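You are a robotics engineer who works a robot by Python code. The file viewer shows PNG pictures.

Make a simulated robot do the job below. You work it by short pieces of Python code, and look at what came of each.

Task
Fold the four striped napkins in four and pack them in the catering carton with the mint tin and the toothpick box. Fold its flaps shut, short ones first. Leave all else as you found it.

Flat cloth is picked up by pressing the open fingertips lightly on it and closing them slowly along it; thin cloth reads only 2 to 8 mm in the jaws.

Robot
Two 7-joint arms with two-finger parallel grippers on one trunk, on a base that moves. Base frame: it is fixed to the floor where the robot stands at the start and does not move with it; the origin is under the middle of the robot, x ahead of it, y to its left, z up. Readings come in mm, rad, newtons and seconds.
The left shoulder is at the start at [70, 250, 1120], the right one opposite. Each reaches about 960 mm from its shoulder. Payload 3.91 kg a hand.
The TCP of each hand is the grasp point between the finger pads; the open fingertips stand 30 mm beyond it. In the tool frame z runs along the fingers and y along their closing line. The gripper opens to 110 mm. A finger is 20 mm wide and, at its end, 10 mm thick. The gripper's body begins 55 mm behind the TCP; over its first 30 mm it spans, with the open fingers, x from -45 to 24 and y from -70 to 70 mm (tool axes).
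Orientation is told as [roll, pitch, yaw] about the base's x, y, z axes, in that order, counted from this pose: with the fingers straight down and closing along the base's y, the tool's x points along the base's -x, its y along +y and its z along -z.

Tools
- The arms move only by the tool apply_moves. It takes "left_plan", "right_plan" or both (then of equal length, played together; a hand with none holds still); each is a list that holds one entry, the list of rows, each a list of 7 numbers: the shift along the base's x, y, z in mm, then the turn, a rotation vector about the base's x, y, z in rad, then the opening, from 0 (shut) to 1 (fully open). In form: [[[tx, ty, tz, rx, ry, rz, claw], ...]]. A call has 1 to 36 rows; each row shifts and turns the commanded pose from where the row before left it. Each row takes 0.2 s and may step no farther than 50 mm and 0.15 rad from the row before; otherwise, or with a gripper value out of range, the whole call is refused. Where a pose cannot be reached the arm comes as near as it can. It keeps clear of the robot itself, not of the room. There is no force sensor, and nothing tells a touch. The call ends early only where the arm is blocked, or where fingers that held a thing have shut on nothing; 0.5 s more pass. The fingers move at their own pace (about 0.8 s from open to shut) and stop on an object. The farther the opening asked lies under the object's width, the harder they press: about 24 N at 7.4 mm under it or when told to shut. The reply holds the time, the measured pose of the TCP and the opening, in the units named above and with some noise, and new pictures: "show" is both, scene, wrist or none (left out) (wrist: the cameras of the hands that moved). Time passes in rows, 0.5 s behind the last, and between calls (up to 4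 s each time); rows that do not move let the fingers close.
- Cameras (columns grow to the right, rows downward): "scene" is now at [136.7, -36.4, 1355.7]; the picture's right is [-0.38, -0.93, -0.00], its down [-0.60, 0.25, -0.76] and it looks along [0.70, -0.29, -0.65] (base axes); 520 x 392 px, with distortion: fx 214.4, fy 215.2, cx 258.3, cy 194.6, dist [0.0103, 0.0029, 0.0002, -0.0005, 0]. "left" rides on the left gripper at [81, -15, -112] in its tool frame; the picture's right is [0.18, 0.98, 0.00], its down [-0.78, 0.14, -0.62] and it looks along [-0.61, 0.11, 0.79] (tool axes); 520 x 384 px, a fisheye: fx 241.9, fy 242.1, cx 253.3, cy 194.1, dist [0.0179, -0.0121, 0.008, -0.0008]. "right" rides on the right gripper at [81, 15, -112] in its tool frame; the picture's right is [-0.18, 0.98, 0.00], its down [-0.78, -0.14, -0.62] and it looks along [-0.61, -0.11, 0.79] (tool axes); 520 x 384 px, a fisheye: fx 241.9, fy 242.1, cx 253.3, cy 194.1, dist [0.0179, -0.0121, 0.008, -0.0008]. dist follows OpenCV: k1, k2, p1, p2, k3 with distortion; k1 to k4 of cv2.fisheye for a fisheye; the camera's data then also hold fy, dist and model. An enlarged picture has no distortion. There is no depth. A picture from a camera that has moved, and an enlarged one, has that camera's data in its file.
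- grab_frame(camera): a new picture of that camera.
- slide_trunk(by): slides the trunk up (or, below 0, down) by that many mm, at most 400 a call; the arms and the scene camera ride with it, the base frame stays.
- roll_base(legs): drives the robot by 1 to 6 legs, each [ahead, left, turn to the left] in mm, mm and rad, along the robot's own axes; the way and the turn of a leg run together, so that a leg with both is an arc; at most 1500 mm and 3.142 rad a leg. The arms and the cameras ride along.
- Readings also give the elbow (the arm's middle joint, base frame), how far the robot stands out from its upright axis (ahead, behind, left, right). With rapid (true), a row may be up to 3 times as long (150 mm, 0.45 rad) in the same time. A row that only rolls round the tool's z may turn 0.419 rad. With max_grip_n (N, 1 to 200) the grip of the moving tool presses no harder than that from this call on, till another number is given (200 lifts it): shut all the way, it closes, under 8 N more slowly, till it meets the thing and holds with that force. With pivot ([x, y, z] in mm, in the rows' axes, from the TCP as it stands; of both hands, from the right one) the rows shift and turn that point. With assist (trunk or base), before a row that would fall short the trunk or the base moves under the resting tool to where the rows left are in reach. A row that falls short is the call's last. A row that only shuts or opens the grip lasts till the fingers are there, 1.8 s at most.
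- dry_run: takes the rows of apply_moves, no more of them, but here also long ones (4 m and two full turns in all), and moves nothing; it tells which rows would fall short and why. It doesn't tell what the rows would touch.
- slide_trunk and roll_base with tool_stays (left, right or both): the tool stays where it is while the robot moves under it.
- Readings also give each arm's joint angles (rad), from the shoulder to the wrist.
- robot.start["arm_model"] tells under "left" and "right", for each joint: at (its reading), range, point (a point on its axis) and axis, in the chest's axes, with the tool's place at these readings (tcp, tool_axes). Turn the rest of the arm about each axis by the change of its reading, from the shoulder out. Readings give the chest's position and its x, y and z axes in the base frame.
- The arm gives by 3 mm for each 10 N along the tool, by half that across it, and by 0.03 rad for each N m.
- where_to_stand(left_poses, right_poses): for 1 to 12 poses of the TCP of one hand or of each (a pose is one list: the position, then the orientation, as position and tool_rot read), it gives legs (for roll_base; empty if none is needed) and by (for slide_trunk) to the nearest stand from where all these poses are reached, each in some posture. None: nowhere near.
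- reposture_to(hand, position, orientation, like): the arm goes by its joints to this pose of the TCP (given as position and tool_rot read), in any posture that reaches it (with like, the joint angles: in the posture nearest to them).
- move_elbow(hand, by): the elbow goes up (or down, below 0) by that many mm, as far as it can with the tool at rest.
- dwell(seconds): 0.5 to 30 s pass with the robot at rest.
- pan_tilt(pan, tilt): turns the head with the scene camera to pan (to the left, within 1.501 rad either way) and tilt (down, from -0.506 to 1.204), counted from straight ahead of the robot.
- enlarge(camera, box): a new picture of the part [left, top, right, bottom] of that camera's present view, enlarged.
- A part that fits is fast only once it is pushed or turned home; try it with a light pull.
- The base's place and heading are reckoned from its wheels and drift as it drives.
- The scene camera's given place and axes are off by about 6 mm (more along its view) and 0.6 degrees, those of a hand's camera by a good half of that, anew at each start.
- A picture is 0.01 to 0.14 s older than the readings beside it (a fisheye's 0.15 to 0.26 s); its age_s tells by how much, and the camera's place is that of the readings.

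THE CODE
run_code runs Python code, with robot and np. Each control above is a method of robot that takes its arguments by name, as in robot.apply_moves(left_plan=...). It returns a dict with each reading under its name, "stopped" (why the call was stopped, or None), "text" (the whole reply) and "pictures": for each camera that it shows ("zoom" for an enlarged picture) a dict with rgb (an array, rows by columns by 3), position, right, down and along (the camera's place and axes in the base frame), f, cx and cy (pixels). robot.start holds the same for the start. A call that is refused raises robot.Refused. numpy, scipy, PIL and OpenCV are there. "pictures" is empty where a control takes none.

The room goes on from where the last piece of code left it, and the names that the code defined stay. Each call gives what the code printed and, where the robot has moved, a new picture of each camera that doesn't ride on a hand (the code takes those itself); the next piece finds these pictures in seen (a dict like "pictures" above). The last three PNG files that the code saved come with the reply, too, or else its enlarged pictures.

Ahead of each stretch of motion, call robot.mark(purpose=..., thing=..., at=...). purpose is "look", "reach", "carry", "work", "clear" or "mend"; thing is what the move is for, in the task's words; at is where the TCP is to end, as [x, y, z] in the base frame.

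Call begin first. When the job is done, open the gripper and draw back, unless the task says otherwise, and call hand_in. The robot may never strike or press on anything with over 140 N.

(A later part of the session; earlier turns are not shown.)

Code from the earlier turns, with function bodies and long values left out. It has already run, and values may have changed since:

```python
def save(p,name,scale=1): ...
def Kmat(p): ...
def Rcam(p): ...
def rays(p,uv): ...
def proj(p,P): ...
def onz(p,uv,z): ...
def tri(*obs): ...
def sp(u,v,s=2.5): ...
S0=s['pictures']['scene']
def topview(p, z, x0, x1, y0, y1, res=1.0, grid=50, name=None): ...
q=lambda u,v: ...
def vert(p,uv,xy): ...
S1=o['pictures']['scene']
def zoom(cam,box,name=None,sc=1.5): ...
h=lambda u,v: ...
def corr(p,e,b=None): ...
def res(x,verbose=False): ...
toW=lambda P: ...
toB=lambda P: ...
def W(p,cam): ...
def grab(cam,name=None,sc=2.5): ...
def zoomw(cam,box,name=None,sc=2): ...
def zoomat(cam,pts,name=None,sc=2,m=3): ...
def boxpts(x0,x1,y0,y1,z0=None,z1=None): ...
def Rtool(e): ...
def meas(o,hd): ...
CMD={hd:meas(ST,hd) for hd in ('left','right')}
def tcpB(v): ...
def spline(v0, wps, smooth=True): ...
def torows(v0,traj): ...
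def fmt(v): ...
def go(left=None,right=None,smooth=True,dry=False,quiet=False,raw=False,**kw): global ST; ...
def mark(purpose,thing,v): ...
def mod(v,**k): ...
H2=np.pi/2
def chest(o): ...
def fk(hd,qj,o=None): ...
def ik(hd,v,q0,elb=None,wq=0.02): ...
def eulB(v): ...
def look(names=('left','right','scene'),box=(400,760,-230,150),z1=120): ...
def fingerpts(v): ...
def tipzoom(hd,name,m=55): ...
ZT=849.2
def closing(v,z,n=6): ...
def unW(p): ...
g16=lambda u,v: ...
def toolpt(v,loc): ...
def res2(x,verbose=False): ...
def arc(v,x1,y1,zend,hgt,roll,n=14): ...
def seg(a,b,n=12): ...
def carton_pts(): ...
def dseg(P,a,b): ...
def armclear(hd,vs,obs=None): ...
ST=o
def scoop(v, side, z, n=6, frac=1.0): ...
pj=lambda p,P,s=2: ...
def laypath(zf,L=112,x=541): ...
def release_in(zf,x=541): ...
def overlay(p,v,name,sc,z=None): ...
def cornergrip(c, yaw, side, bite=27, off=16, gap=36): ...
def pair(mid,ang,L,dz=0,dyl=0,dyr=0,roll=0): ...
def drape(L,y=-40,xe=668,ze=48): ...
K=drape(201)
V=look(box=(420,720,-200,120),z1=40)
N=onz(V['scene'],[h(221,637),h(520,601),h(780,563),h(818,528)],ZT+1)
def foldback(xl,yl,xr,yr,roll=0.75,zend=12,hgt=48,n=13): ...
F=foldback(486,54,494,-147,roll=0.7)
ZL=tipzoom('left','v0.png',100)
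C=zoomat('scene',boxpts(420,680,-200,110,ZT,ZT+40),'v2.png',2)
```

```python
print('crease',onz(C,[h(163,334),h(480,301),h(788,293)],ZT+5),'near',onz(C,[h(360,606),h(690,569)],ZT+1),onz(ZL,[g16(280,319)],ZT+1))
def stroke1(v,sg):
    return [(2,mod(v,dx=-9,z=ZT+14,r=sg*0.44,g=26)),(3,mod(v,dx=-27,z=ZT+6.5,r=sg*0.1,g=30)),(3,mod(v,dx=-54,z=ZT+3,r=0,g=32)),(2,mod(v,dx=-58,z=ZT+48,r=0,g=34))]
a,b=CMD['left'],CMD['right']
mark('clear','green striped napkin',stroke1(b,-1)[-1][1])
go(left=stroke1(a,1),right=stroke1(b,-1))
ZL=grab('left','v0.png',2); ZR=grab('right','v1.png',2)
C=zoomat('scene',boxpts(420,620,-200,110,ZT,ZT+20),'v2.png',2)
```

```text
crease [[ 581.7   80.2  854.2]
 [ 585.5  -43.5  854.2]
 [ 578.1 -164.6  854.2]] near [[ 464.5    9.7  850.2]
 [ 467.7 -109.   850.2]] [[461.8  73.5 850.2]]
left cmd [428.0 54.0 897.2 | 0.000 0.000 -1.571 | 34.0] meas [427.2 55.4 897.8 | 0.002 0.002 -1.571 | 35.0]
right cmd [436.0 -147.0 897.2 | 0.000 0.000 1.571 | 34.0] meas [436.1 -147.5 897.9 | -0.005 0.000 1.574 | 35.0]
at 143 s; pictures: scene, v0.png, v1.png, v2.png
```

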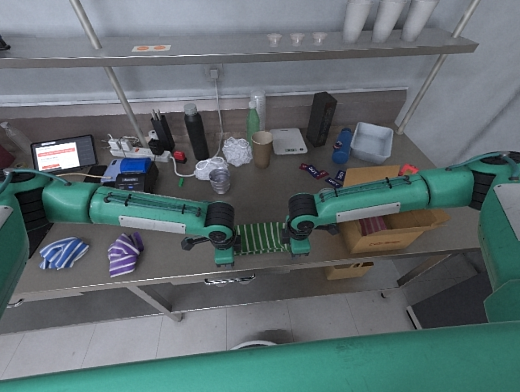

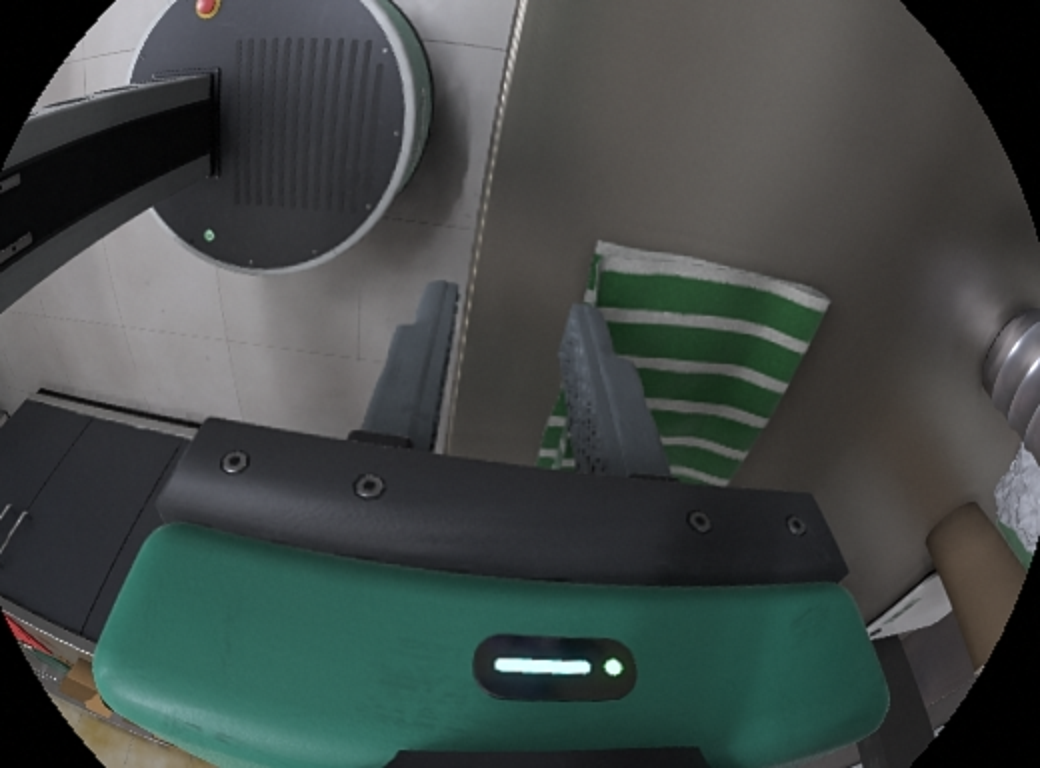

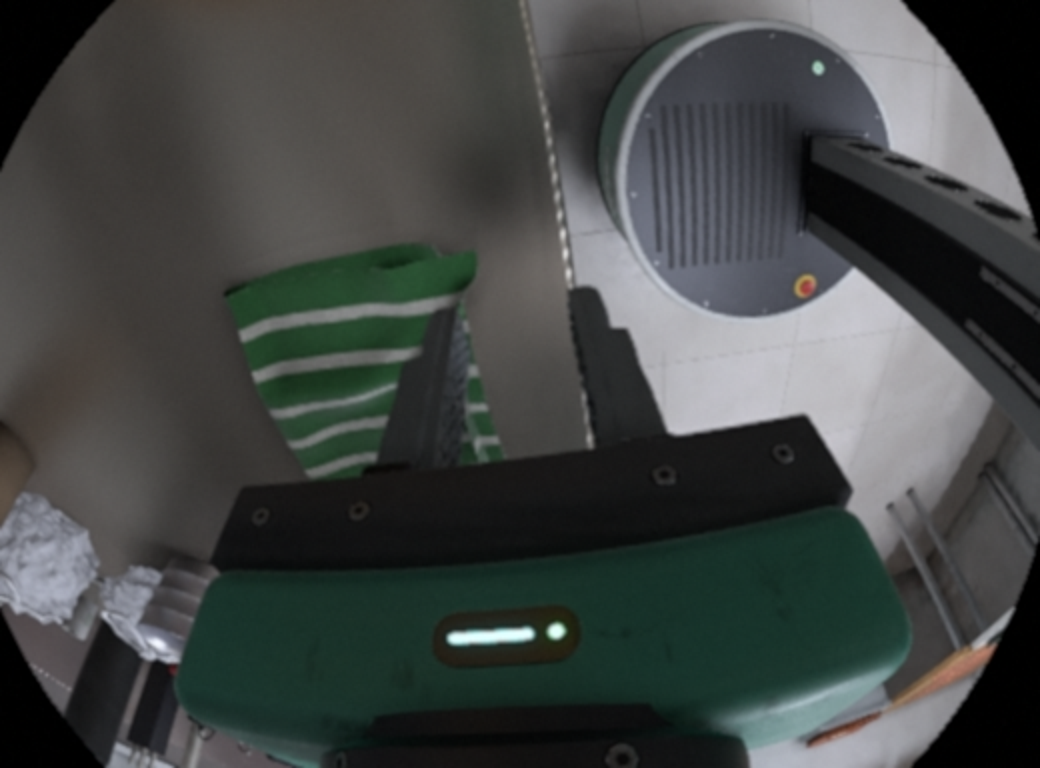

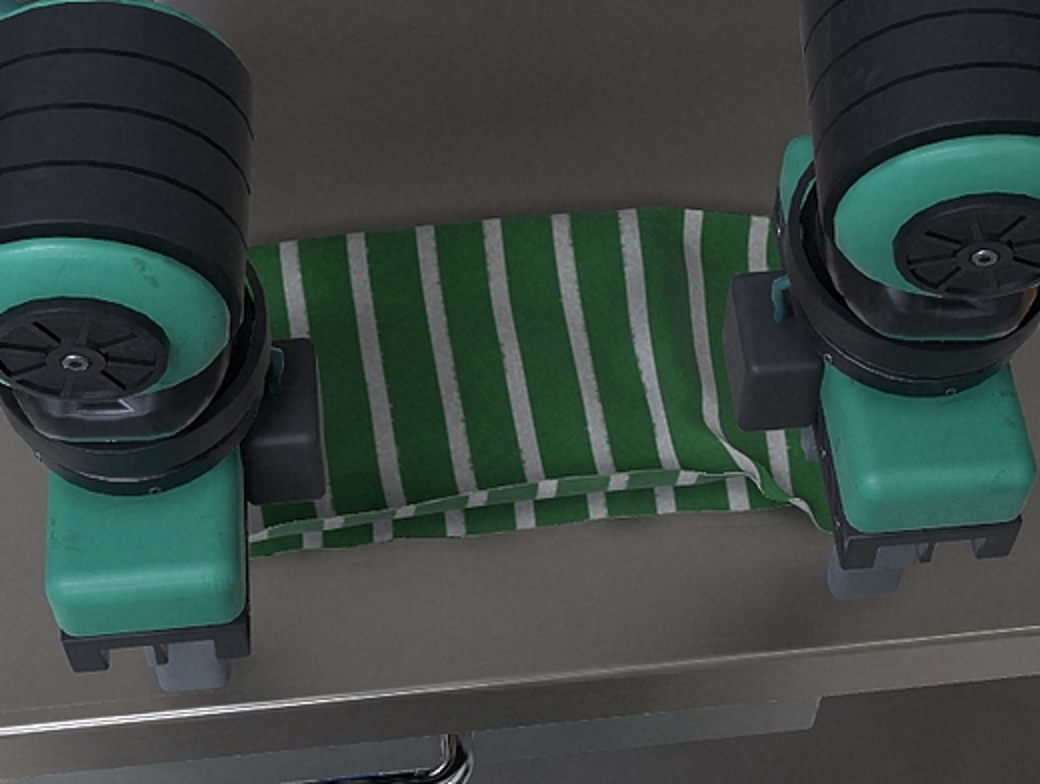

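```python
gR=np.array([521,64,ZT+45,0,0,0,38.])
mark('work','green striped napkin, smooth the edge',[445,-55,ZT+4,0,0,0,70])
go(left=[(7,[465,185,975,0,0,-0.78,38]),(7,[500,262,1010,0,0,0,38])],
   right=[(6,[490,-105,ZT+65,0,0,0.85,55]),(6,[514,-62,ZT+32,0,0,0.12,70]),(2,[510,-58,ZT+5,0,0,0,70]),(4,[446,-56,ZT+3.5,0,0,0,70]),(2,[446,-45,ZT+45,0,0,0,60]),(5,gR)])
ZR=grab('right','v1.png',2)
C=zoomat('scene',boxpts(420,620,-200,110,ZT,ZT+20),'v2.png',2)
```

```text
left cmd [500.0 262.0 1010.0 | 0.000 0.000 -0.000 | 38.0] meas [499.0 264.5 1010.9 | 0.000 0.000 -0.001 | 38.1]
right cmd [521.0 64.0 894.2 | 0.000 0.000 0.000 | 38.0] meas [520.9 64.0 894.9 | -0.003 0.000 0.004 | 38.1]
at 149 s; pictures: scene, v1.png, v2.png
```

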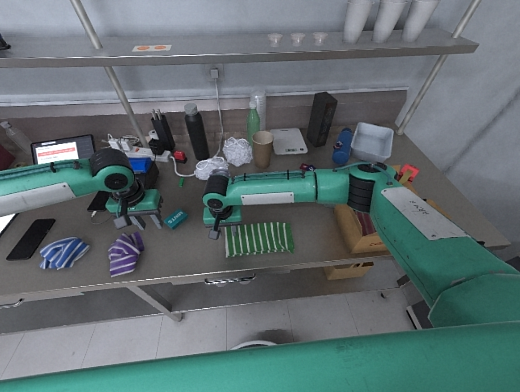

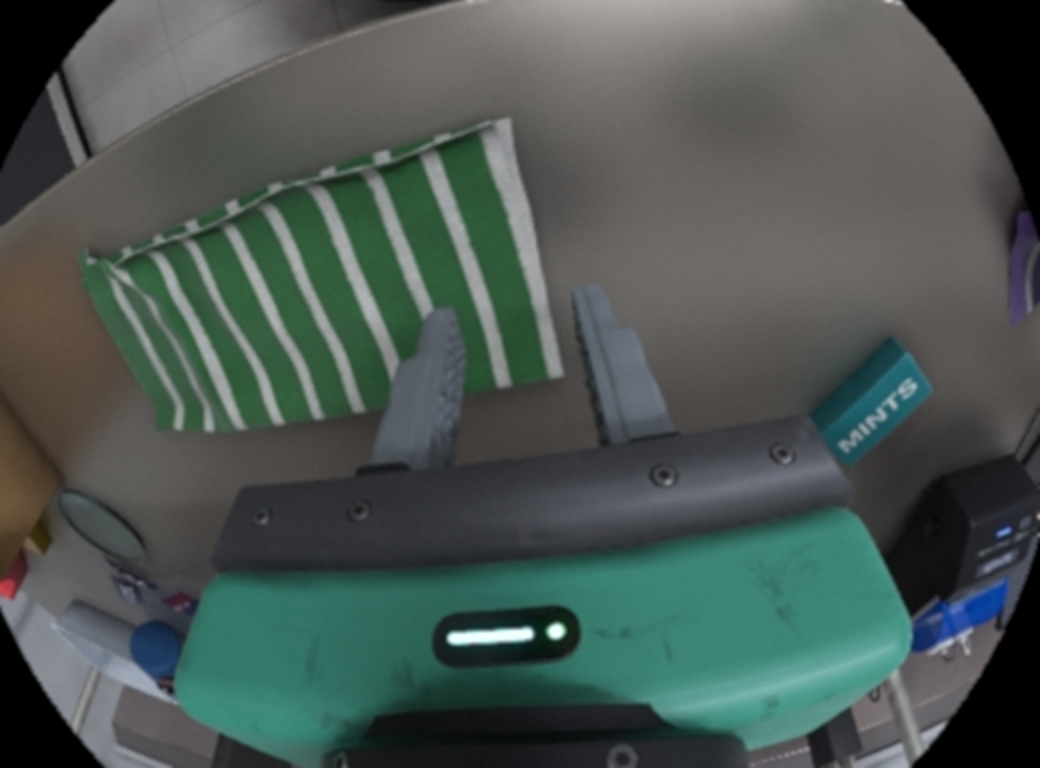

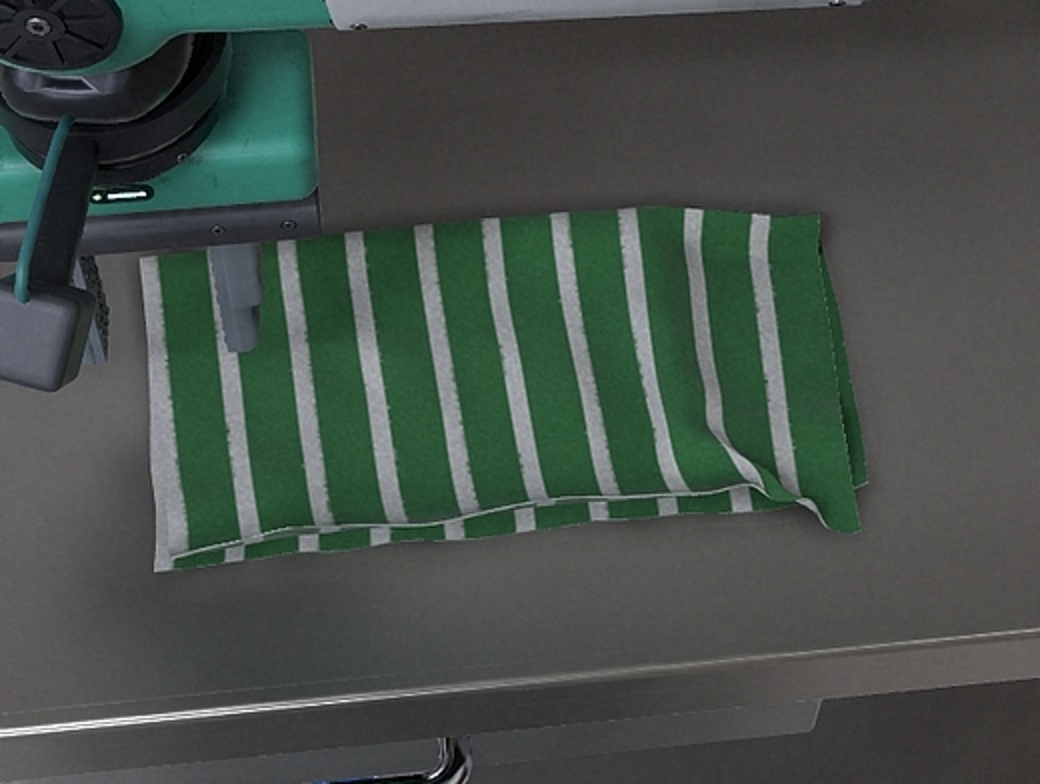

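```python
P=onz(C,[h(139,258),h(150,410),h(154,572),h(820,214),h(848,370),h(868,500)],ZT+2); print(P)
gR=np.array([(P[0,0]+P[2,0])/2,P[1,1]-11,ZT-1.8,-0.045,0,0,38.])
mark('reach','green striped napkin, left short edge',gR)
go(right=[(3,mod(gR,z=ZT+8)),(2,gR)])
ZR=tipzoom('right','v0.png',70)
go(right=scoop(gR,+1,gR[2]),raw=True)
ZR=tipzoom('right','v1.png',70)
```

```text
[[ 580.3   79.6  851.2]
 [ 518.6   75.1  851.2]
 [ 459.3   73.4  851.2]
 [ 576.6 -170.   851.2]
 [ 512.  -167.6  851.2]
 [ 463.1 -164.8  851.2]]
right cmd [519.8 64.1 847.4 | -0.045 0.000 0.000 | 38.0] meas [519.7 64.2 850.3 | -0.044 0.002 0.005 | 37.7]
right cmd [519.8 47.1 847.4 | -0.045 0.000 0.000 | 0.0] meas [519.1 48.4 850.3 | -0.047 0.000 0.006 | 5.8]
at 152 s; pictures: scene, v0.png, v1.png
```

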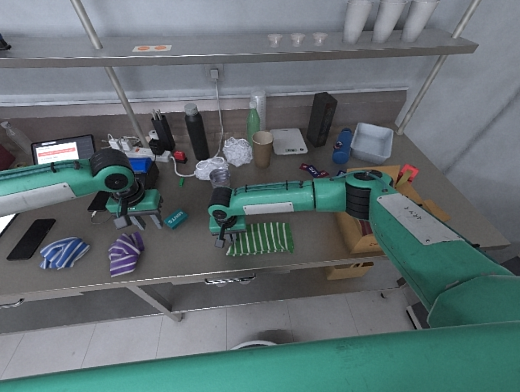

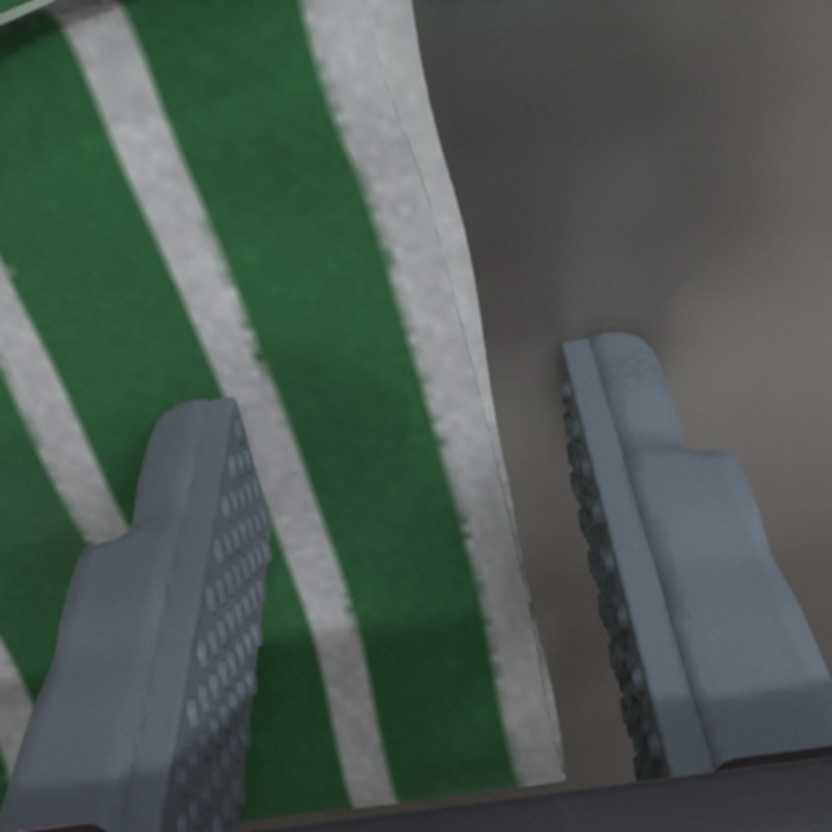

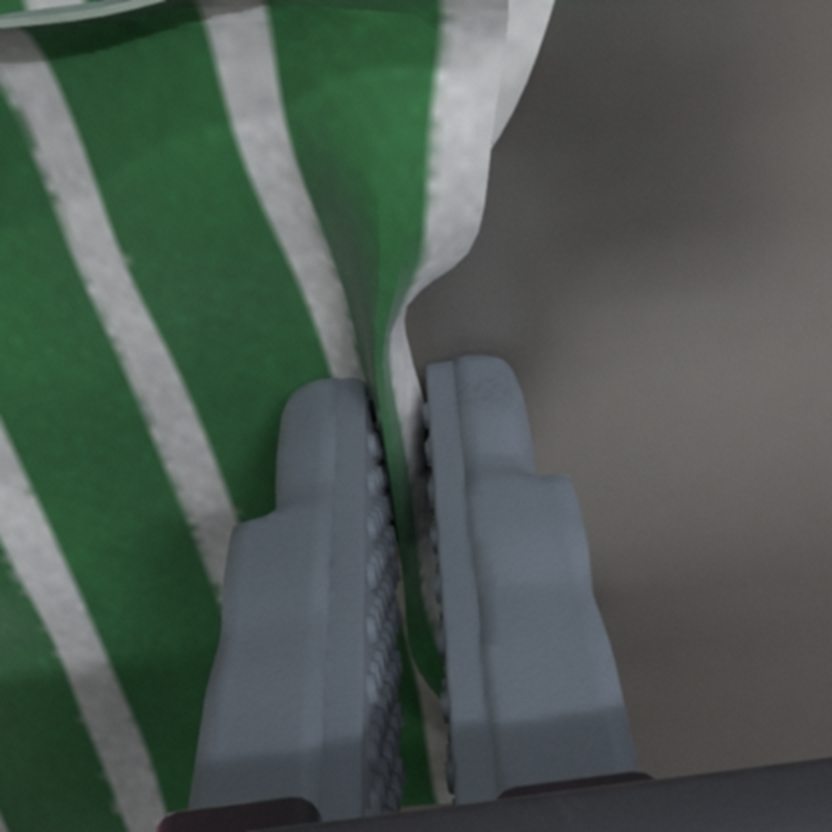

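```python
print(toW(ST['right_elbow']))
tr=arc(CMD['right'],520,-133,ZT+18,76,0.5,n=15)
armclear('right',tr[[12,14]])
```

```text
[ 437.8 -293.  1163. ]
[520.0 -124.3 886.8 | 0.450 0.000 0.000 | 0.0] q [1.06, 0.81, -1.53, 1.82, 1.41, -0.96, 0.94] err 0.0 elbow [ 326. -521. 1179.] axis dist fore 81 upper 151 wrist 136
[520.0 -133.0 867.2 | 0.500 0.000 0.000 | 0.0] q [1.01, 0.83, -1.52, 1.78, 1.46, -0.89, 0.84] err 0.0 elbow [ 314. -527. 1170.] axis dist fore 62 upper 150 wrist 109
at 152 s; pictures: none, as the robot has not moved
```

```python
mark('work','green striped napkin, second fold',tr[-1])
ST=robot.move_elbow(hand='right',by=60)
tr=arc(CMD['right'],520,-133,ZT+18,76,0.55,n=15)
go(right=tr,raw=True)
ZR=grab('right','v0.png',2)
C=zoomat('scene',boxpts(430,600,-200,10,ZT,ZT+20),'v1.png',2)
```

```text
right cmd [520.0 -133.0 867.2 | 0.550 0.000 0.000 | 0.0] meas [519.7 -132.5 868.0 | 0.543 -0.002 0.003 | 3.6]
at 157 s; pictures: scene, v0.png, v1.png
```

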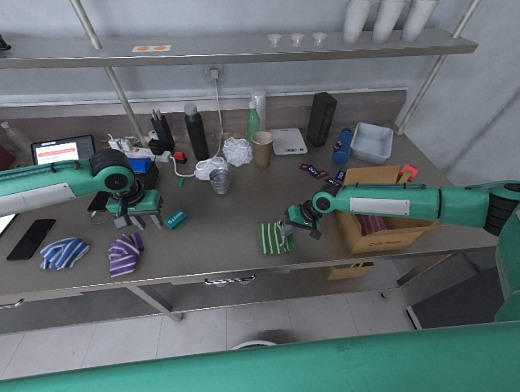

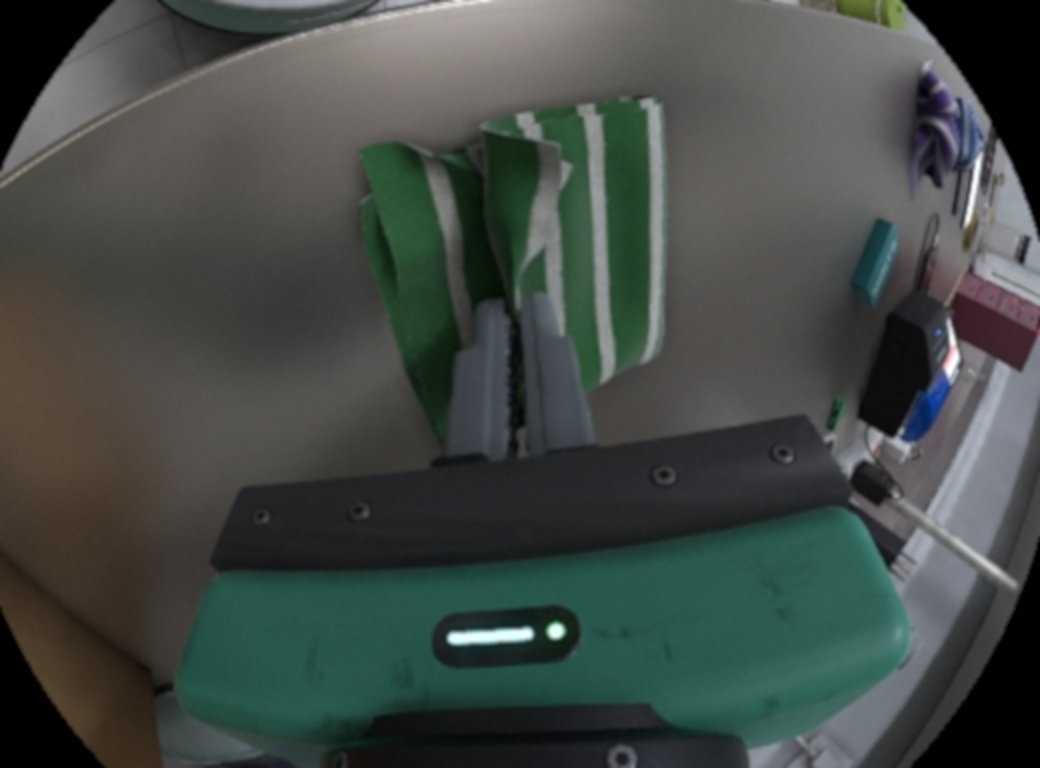

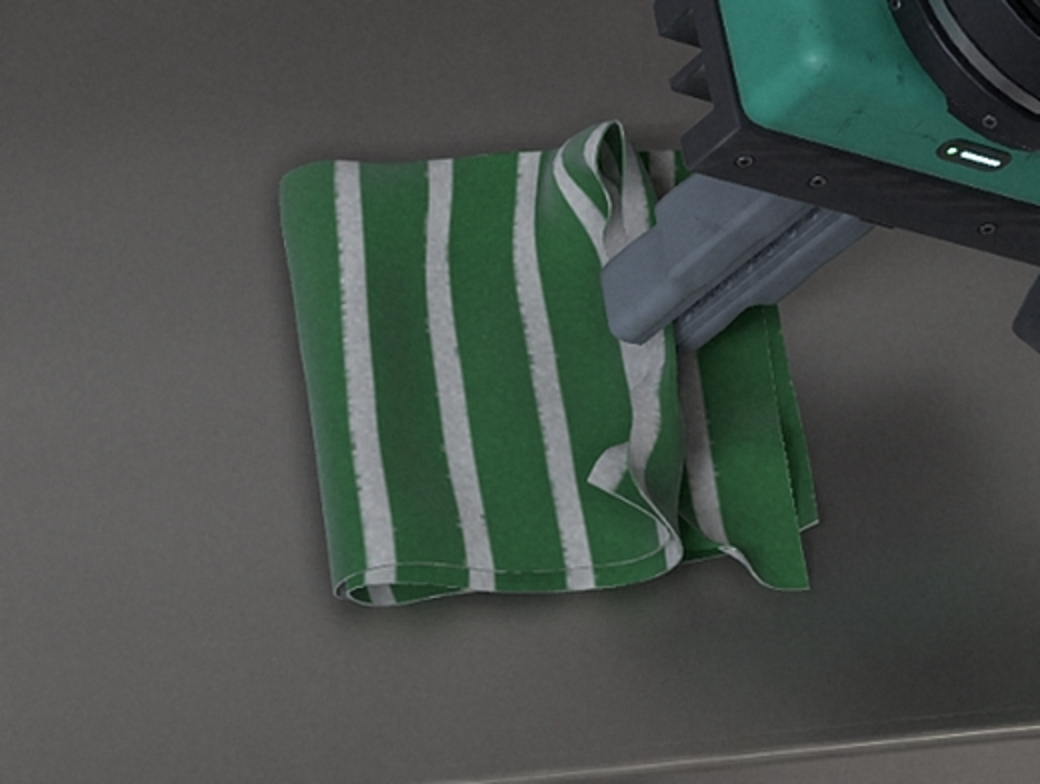

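```python
def stroke2(b):
    return [(2,mod(b,dy=-9,z=ZT+16,r=0.35,g=30)),(2,mod(b,dy=-27,z=ZT+9,r=0.1,g=34)),(3,mod(b,dy=-59,z=ZT+6,r=0,g=34)),(2,mod(b,dy=-60,z=ZT+50,r=0,g=34))]
w=stroke2(CMD['right']); mark('work','green striped napkin, smooth the folded end',w[-1][1])
go(right=w)
ZR=grab('right','v0.png',2); 
C=zoomat('scene',boxpts(430,600,-200,10,ZT,ZT+20),'v2.png',2)
```

```text
right cmd [520.0 -193.0 899.2 | 0.000 0.000 0.000 | 34.0] meas [519.2 -192.4 899.8 | 0.000 0.000 0.004 | 33.7]
at 159 s; pictures: scene, v0.png, v2.png
```

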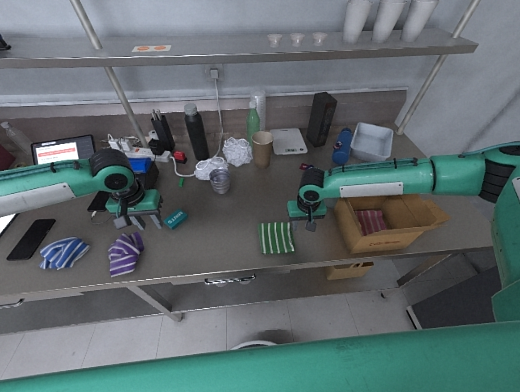

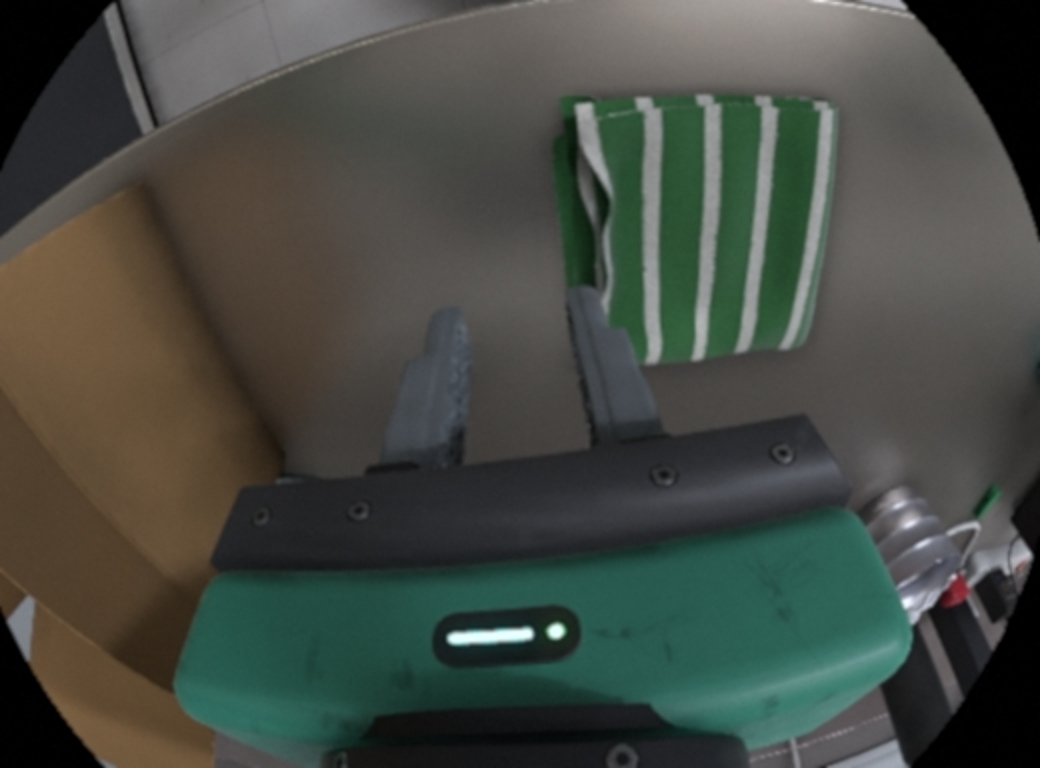

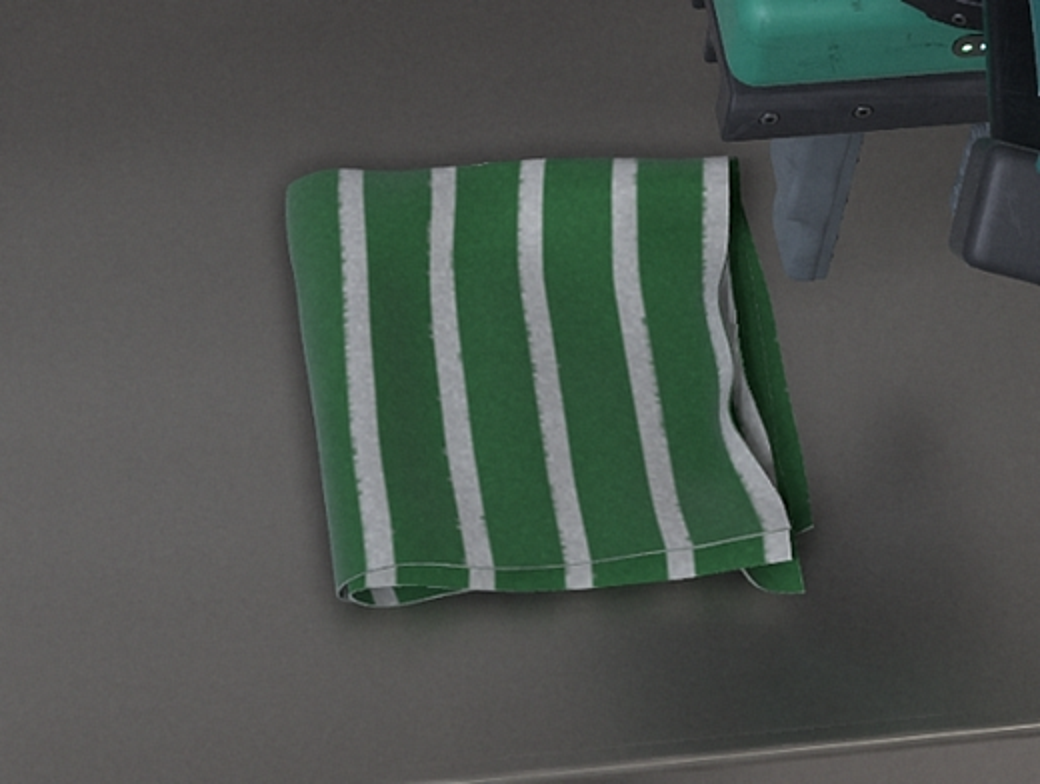

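```python
P=onz(C,[h(286,190),h(312,400),h(336,592),h(738,158),h(812,527)],ZT+5); print(P)
def pick_folded(P,name):
    ye=P[1,1]; xm=(P[0,0]+P[2,0])/2
    gR=np.array([xm,ye-10,ZT-1,-0.05,0,0,36.])
    mark('reach',name,gR)
    go(right=[(5,mod(gR,z=ZT+40,dy=-22)),(2,mod(gR,z=ZT+14)),(2,gR)])
    tipzoom('right','v0.png',70)
    go(right=scoop(gR,+1,ZT-1),raw=True)
    tipzoom('right','v1.png',70)
pick_folded(P,'folded green napkin')
```

```text
[[ 578.1  -47.7  854.2]
 [ 514.5  -48.6  854.2]
 [ 461.7  -49.4  854.2]
 [ 577.1 -171.1  854.2]
 [ 468.  -169.   854.2]]
right cmd [519.9 -58.6 848.2 | -0.050 0.000 0.000 | 36.0] meas [519.5 -57.9 850.3 | -0.054 -0.003 0.003 | 36.4]
right cmd [519.9 -74.6 848.2 | -0.050 0.000 0.000 | 0.0] meas [519.1 -73.6 850.5 | -0.056 0.000 0.004 | 10.0]
at 163 s; pictures: scene, v0.png, v1.png
```

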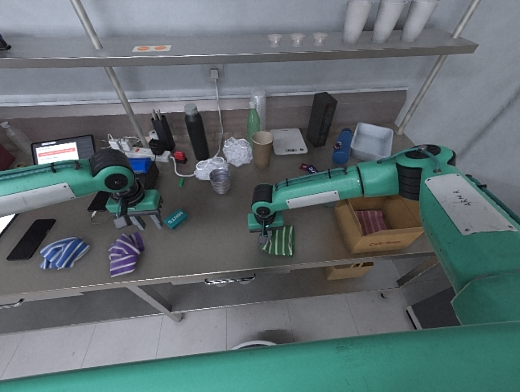

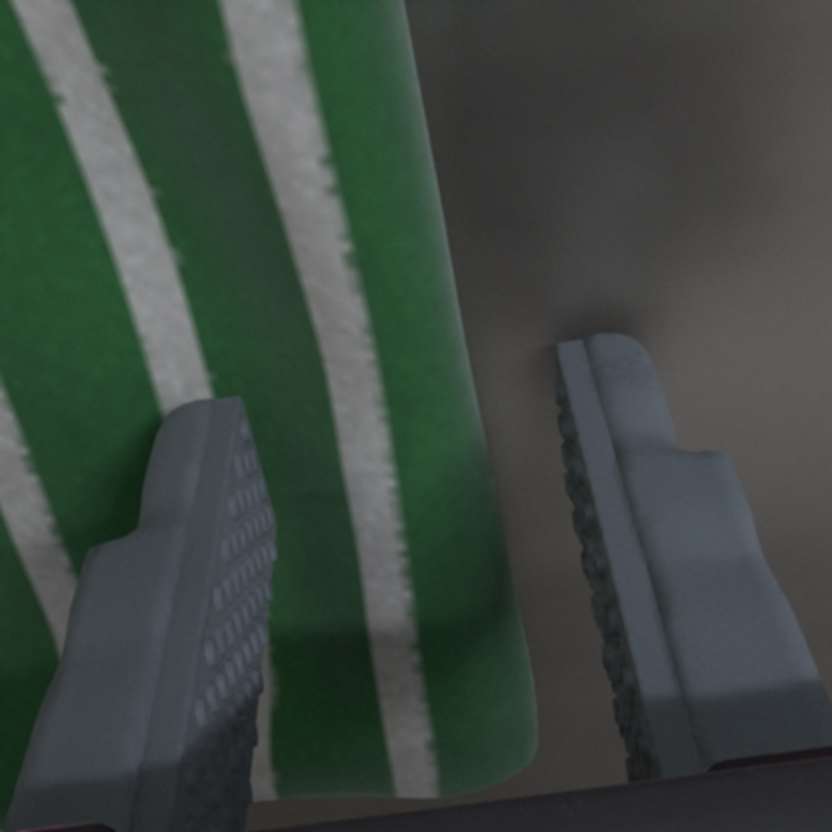

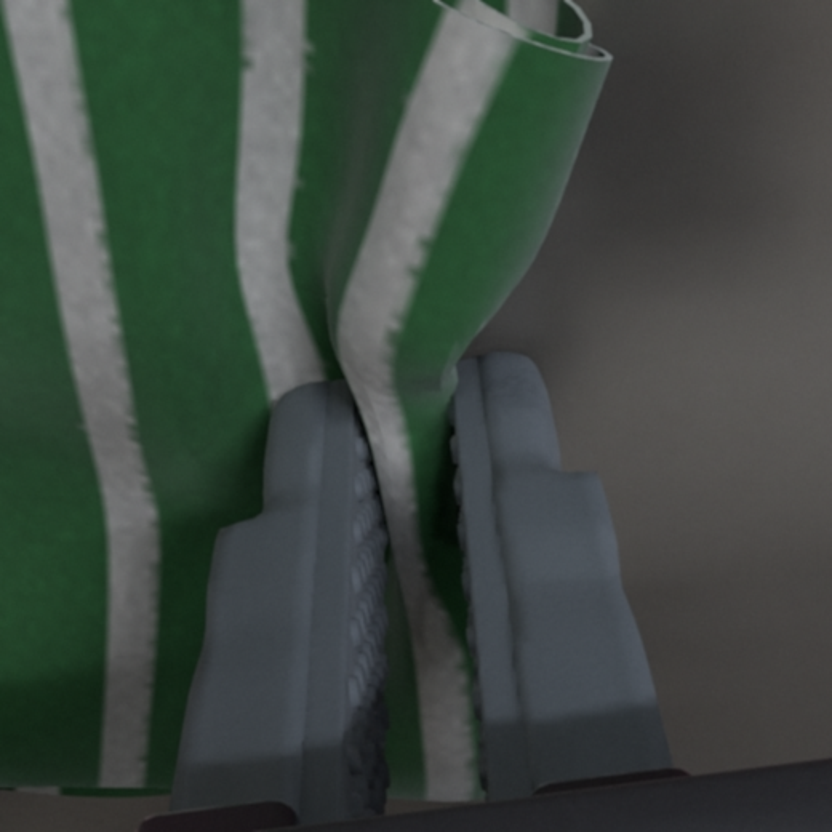

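```python
def carry_to_carton(name):
    b=CMD['right']; top=np.array([541,-492,1095,-0.08,0.02,0,0.])
    mark('carry',name,[541,-428,875,0,0,0,0])
    dy=(b[1]+75)
    go(right=[(4,mod(b,dy=-25,z=ZT+70,r=0)),(5,[522,-150+dy*0.75,1075,0,0,0,0]),(4+int(dy//70),[530,-290,1142,0,0,0,0]),(3,[536,-400,1138,0,0,0,0]),(4,top)])
carry_to_carton('folded green napkin')
ZR=grab('right','v0.png',2); 
C=zoomat('scene',boxpts(420,640,-580,-330,ZT+50,1150),'v2.png',2)
```

```text
right cmd [541.0 -492.0 1095.0 | -0.080 0.020 0.000 | 0.0] meas [540.9 -492.8 1095.4 | -0.086 0.019 0.004 | 9.5]
at 168 s; pictures: scene, v0.png, v2.png
```

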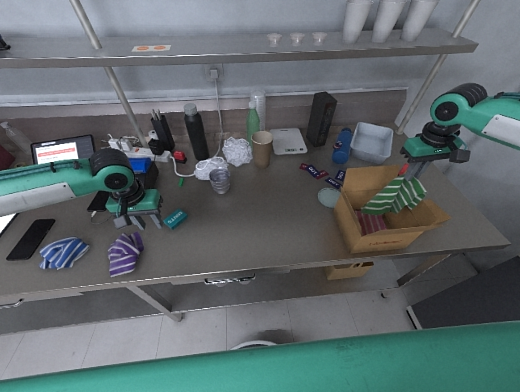

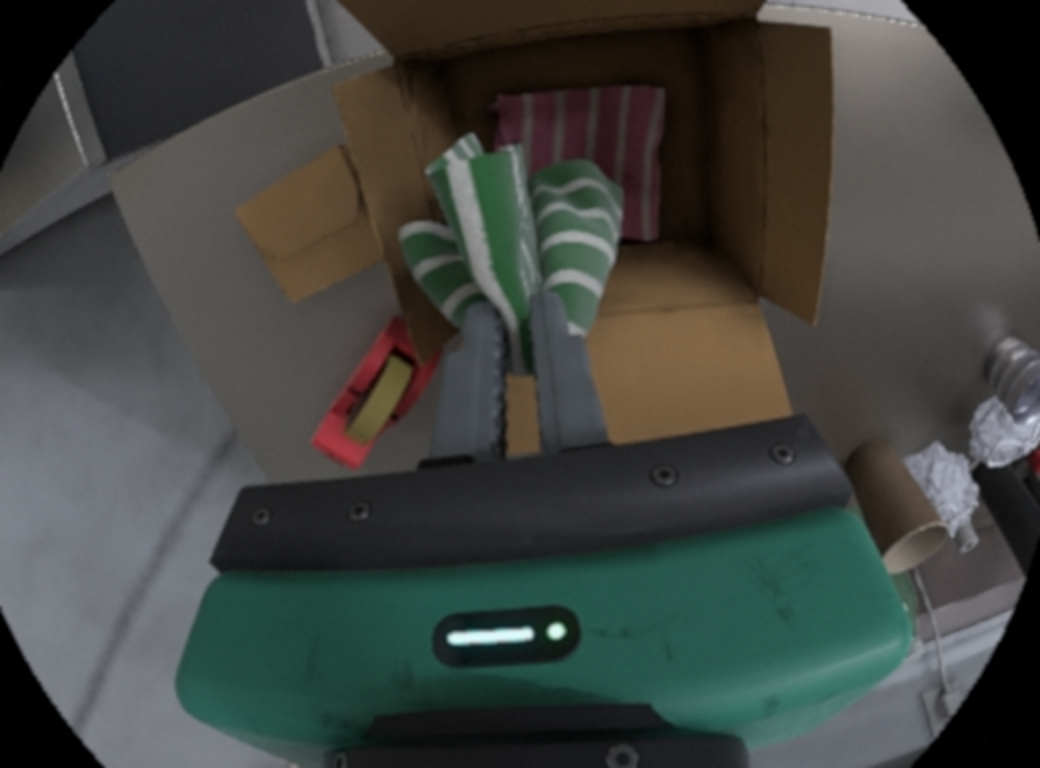

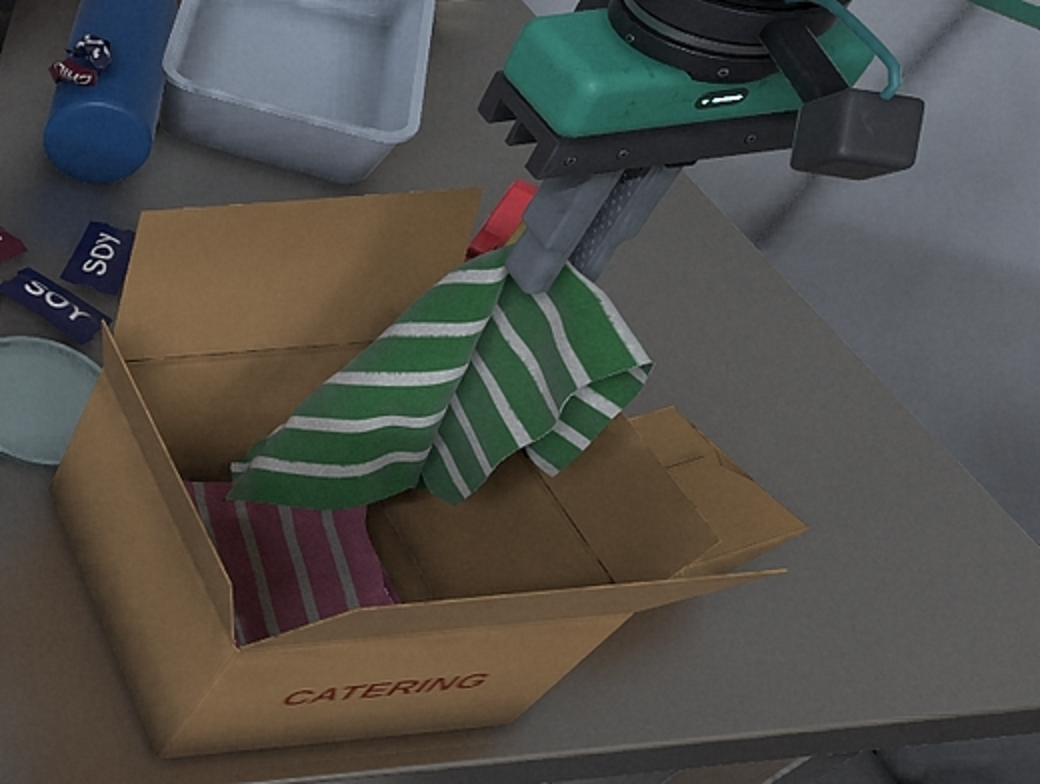

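```python
Z2=zoomw('right',[180,50,330,200],'v0.png',2)
C2=zoomw('scene',[352,165,436,222],'v1.png',2)
L2=zoomat('left',boxpts(460,630,-570,-420,950,1110),'v2.png',2)
```

```text
Traceback (most recent call last):
  File "code58", line 4, in <module>
    L2=zoomat('left',boxpts(460,630,-570,-420,950,1110),'v2.png',2)
  File "code11", line 19, in zoomat
    return zoomw(cam,[max(0,uv[:,0].min()-m),max(0,uv[:,1].min()-m),min(Wd,uv[:,0].max()+m),min(H,uv[:,1].max()+m)],name,sc)
  File "code11", line 14, in zoomw
    p=W(robot.enlarge(camera=cam,box=box)['pictures']['zoom'],cam)
        ~~~~~~~~~~~~~^^^^^^^^^^^^^^^^^^^^
Refused: -59 is not a number from 0 to 520
at 170 s; pictures: v0.png, v1.png
```

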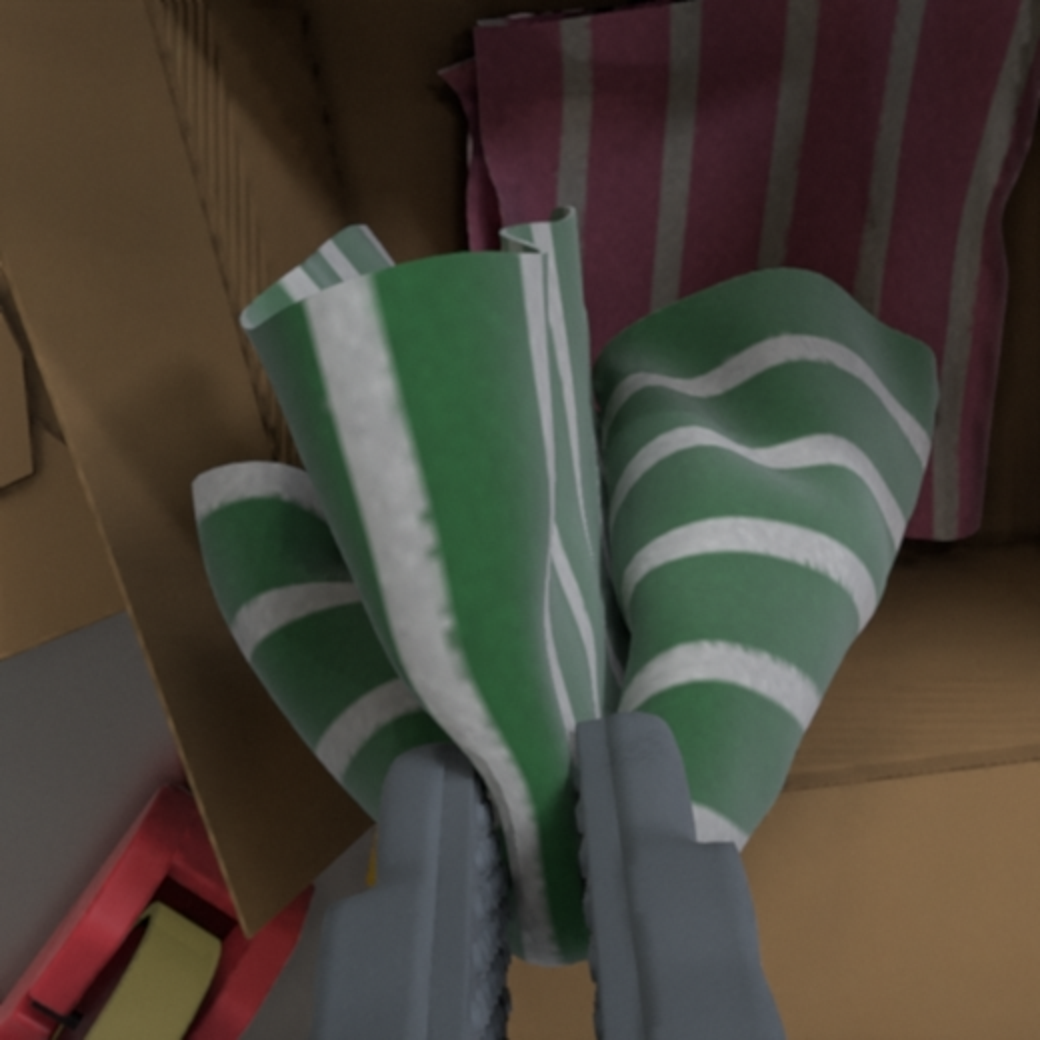

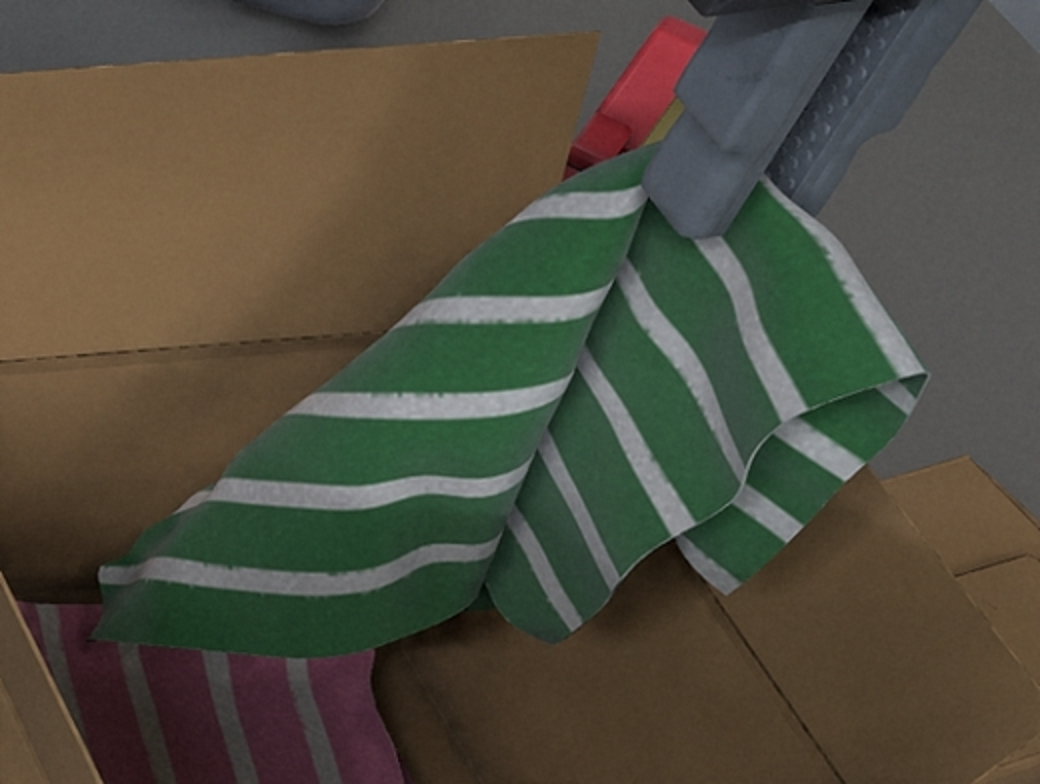

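```python
print(tri((C2,h(93,638)),(Z2,h(933,350))),tri((C2,h(928,374)),(Z2,h(243,318))),tri((C2,h(727,594)),(Z2,h(365,225))),tri((C2,h(553,642)),(Z2,h(575,208))))
K=[(6,[535,-470,1265,0,0,0,0]),(8,[610,-200,1262,0,0,0,0]),(6,[690,-45,1110,0,0,0,0])]
go(right=K,dry=True)
```

```text
(array([ 552.2, -419. ,  907.7]), [5.1, 5.1]) (array([ 485.8, -512. , 1094.8]), [0.7, 0.7]) (array([ 491.2, -516.9, 1006.1]), [0.3, 0.3]) (array([ 497.6, -488. ,  980.7]), [0.4, 0.4])
right n 20 max step 47.7 0.019
every row is in reach
at 170 s; pictures: scene
```

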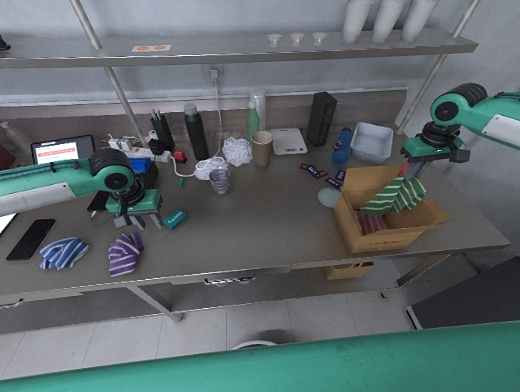

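```python
print('shelf',toW(tri((S0,sp(941,58)),(S1,sp(919,123)))[0]))
mark('mend','green striped napkin, back to the table',K[-1][1])
go(right=K)
ZR=grab('right','v0.png',2)
C=zoomat('scene',boxpts(600,780,-160,70,870,1130),'v1.png',2)
L2=grab('left','v2.png',2)
```

```text
shelf [1001.  -904.6 1299.9]
right cmd [690.0 -45.0 1110.0 | 0.000 0.000 0.000 | 0.0] meas [689.7 -44.9 1111.4 | -0.003 -0.002 0.006 | 9.5]
at 176 s; pictures: scene, v0.png, v1.png, v2.png
```

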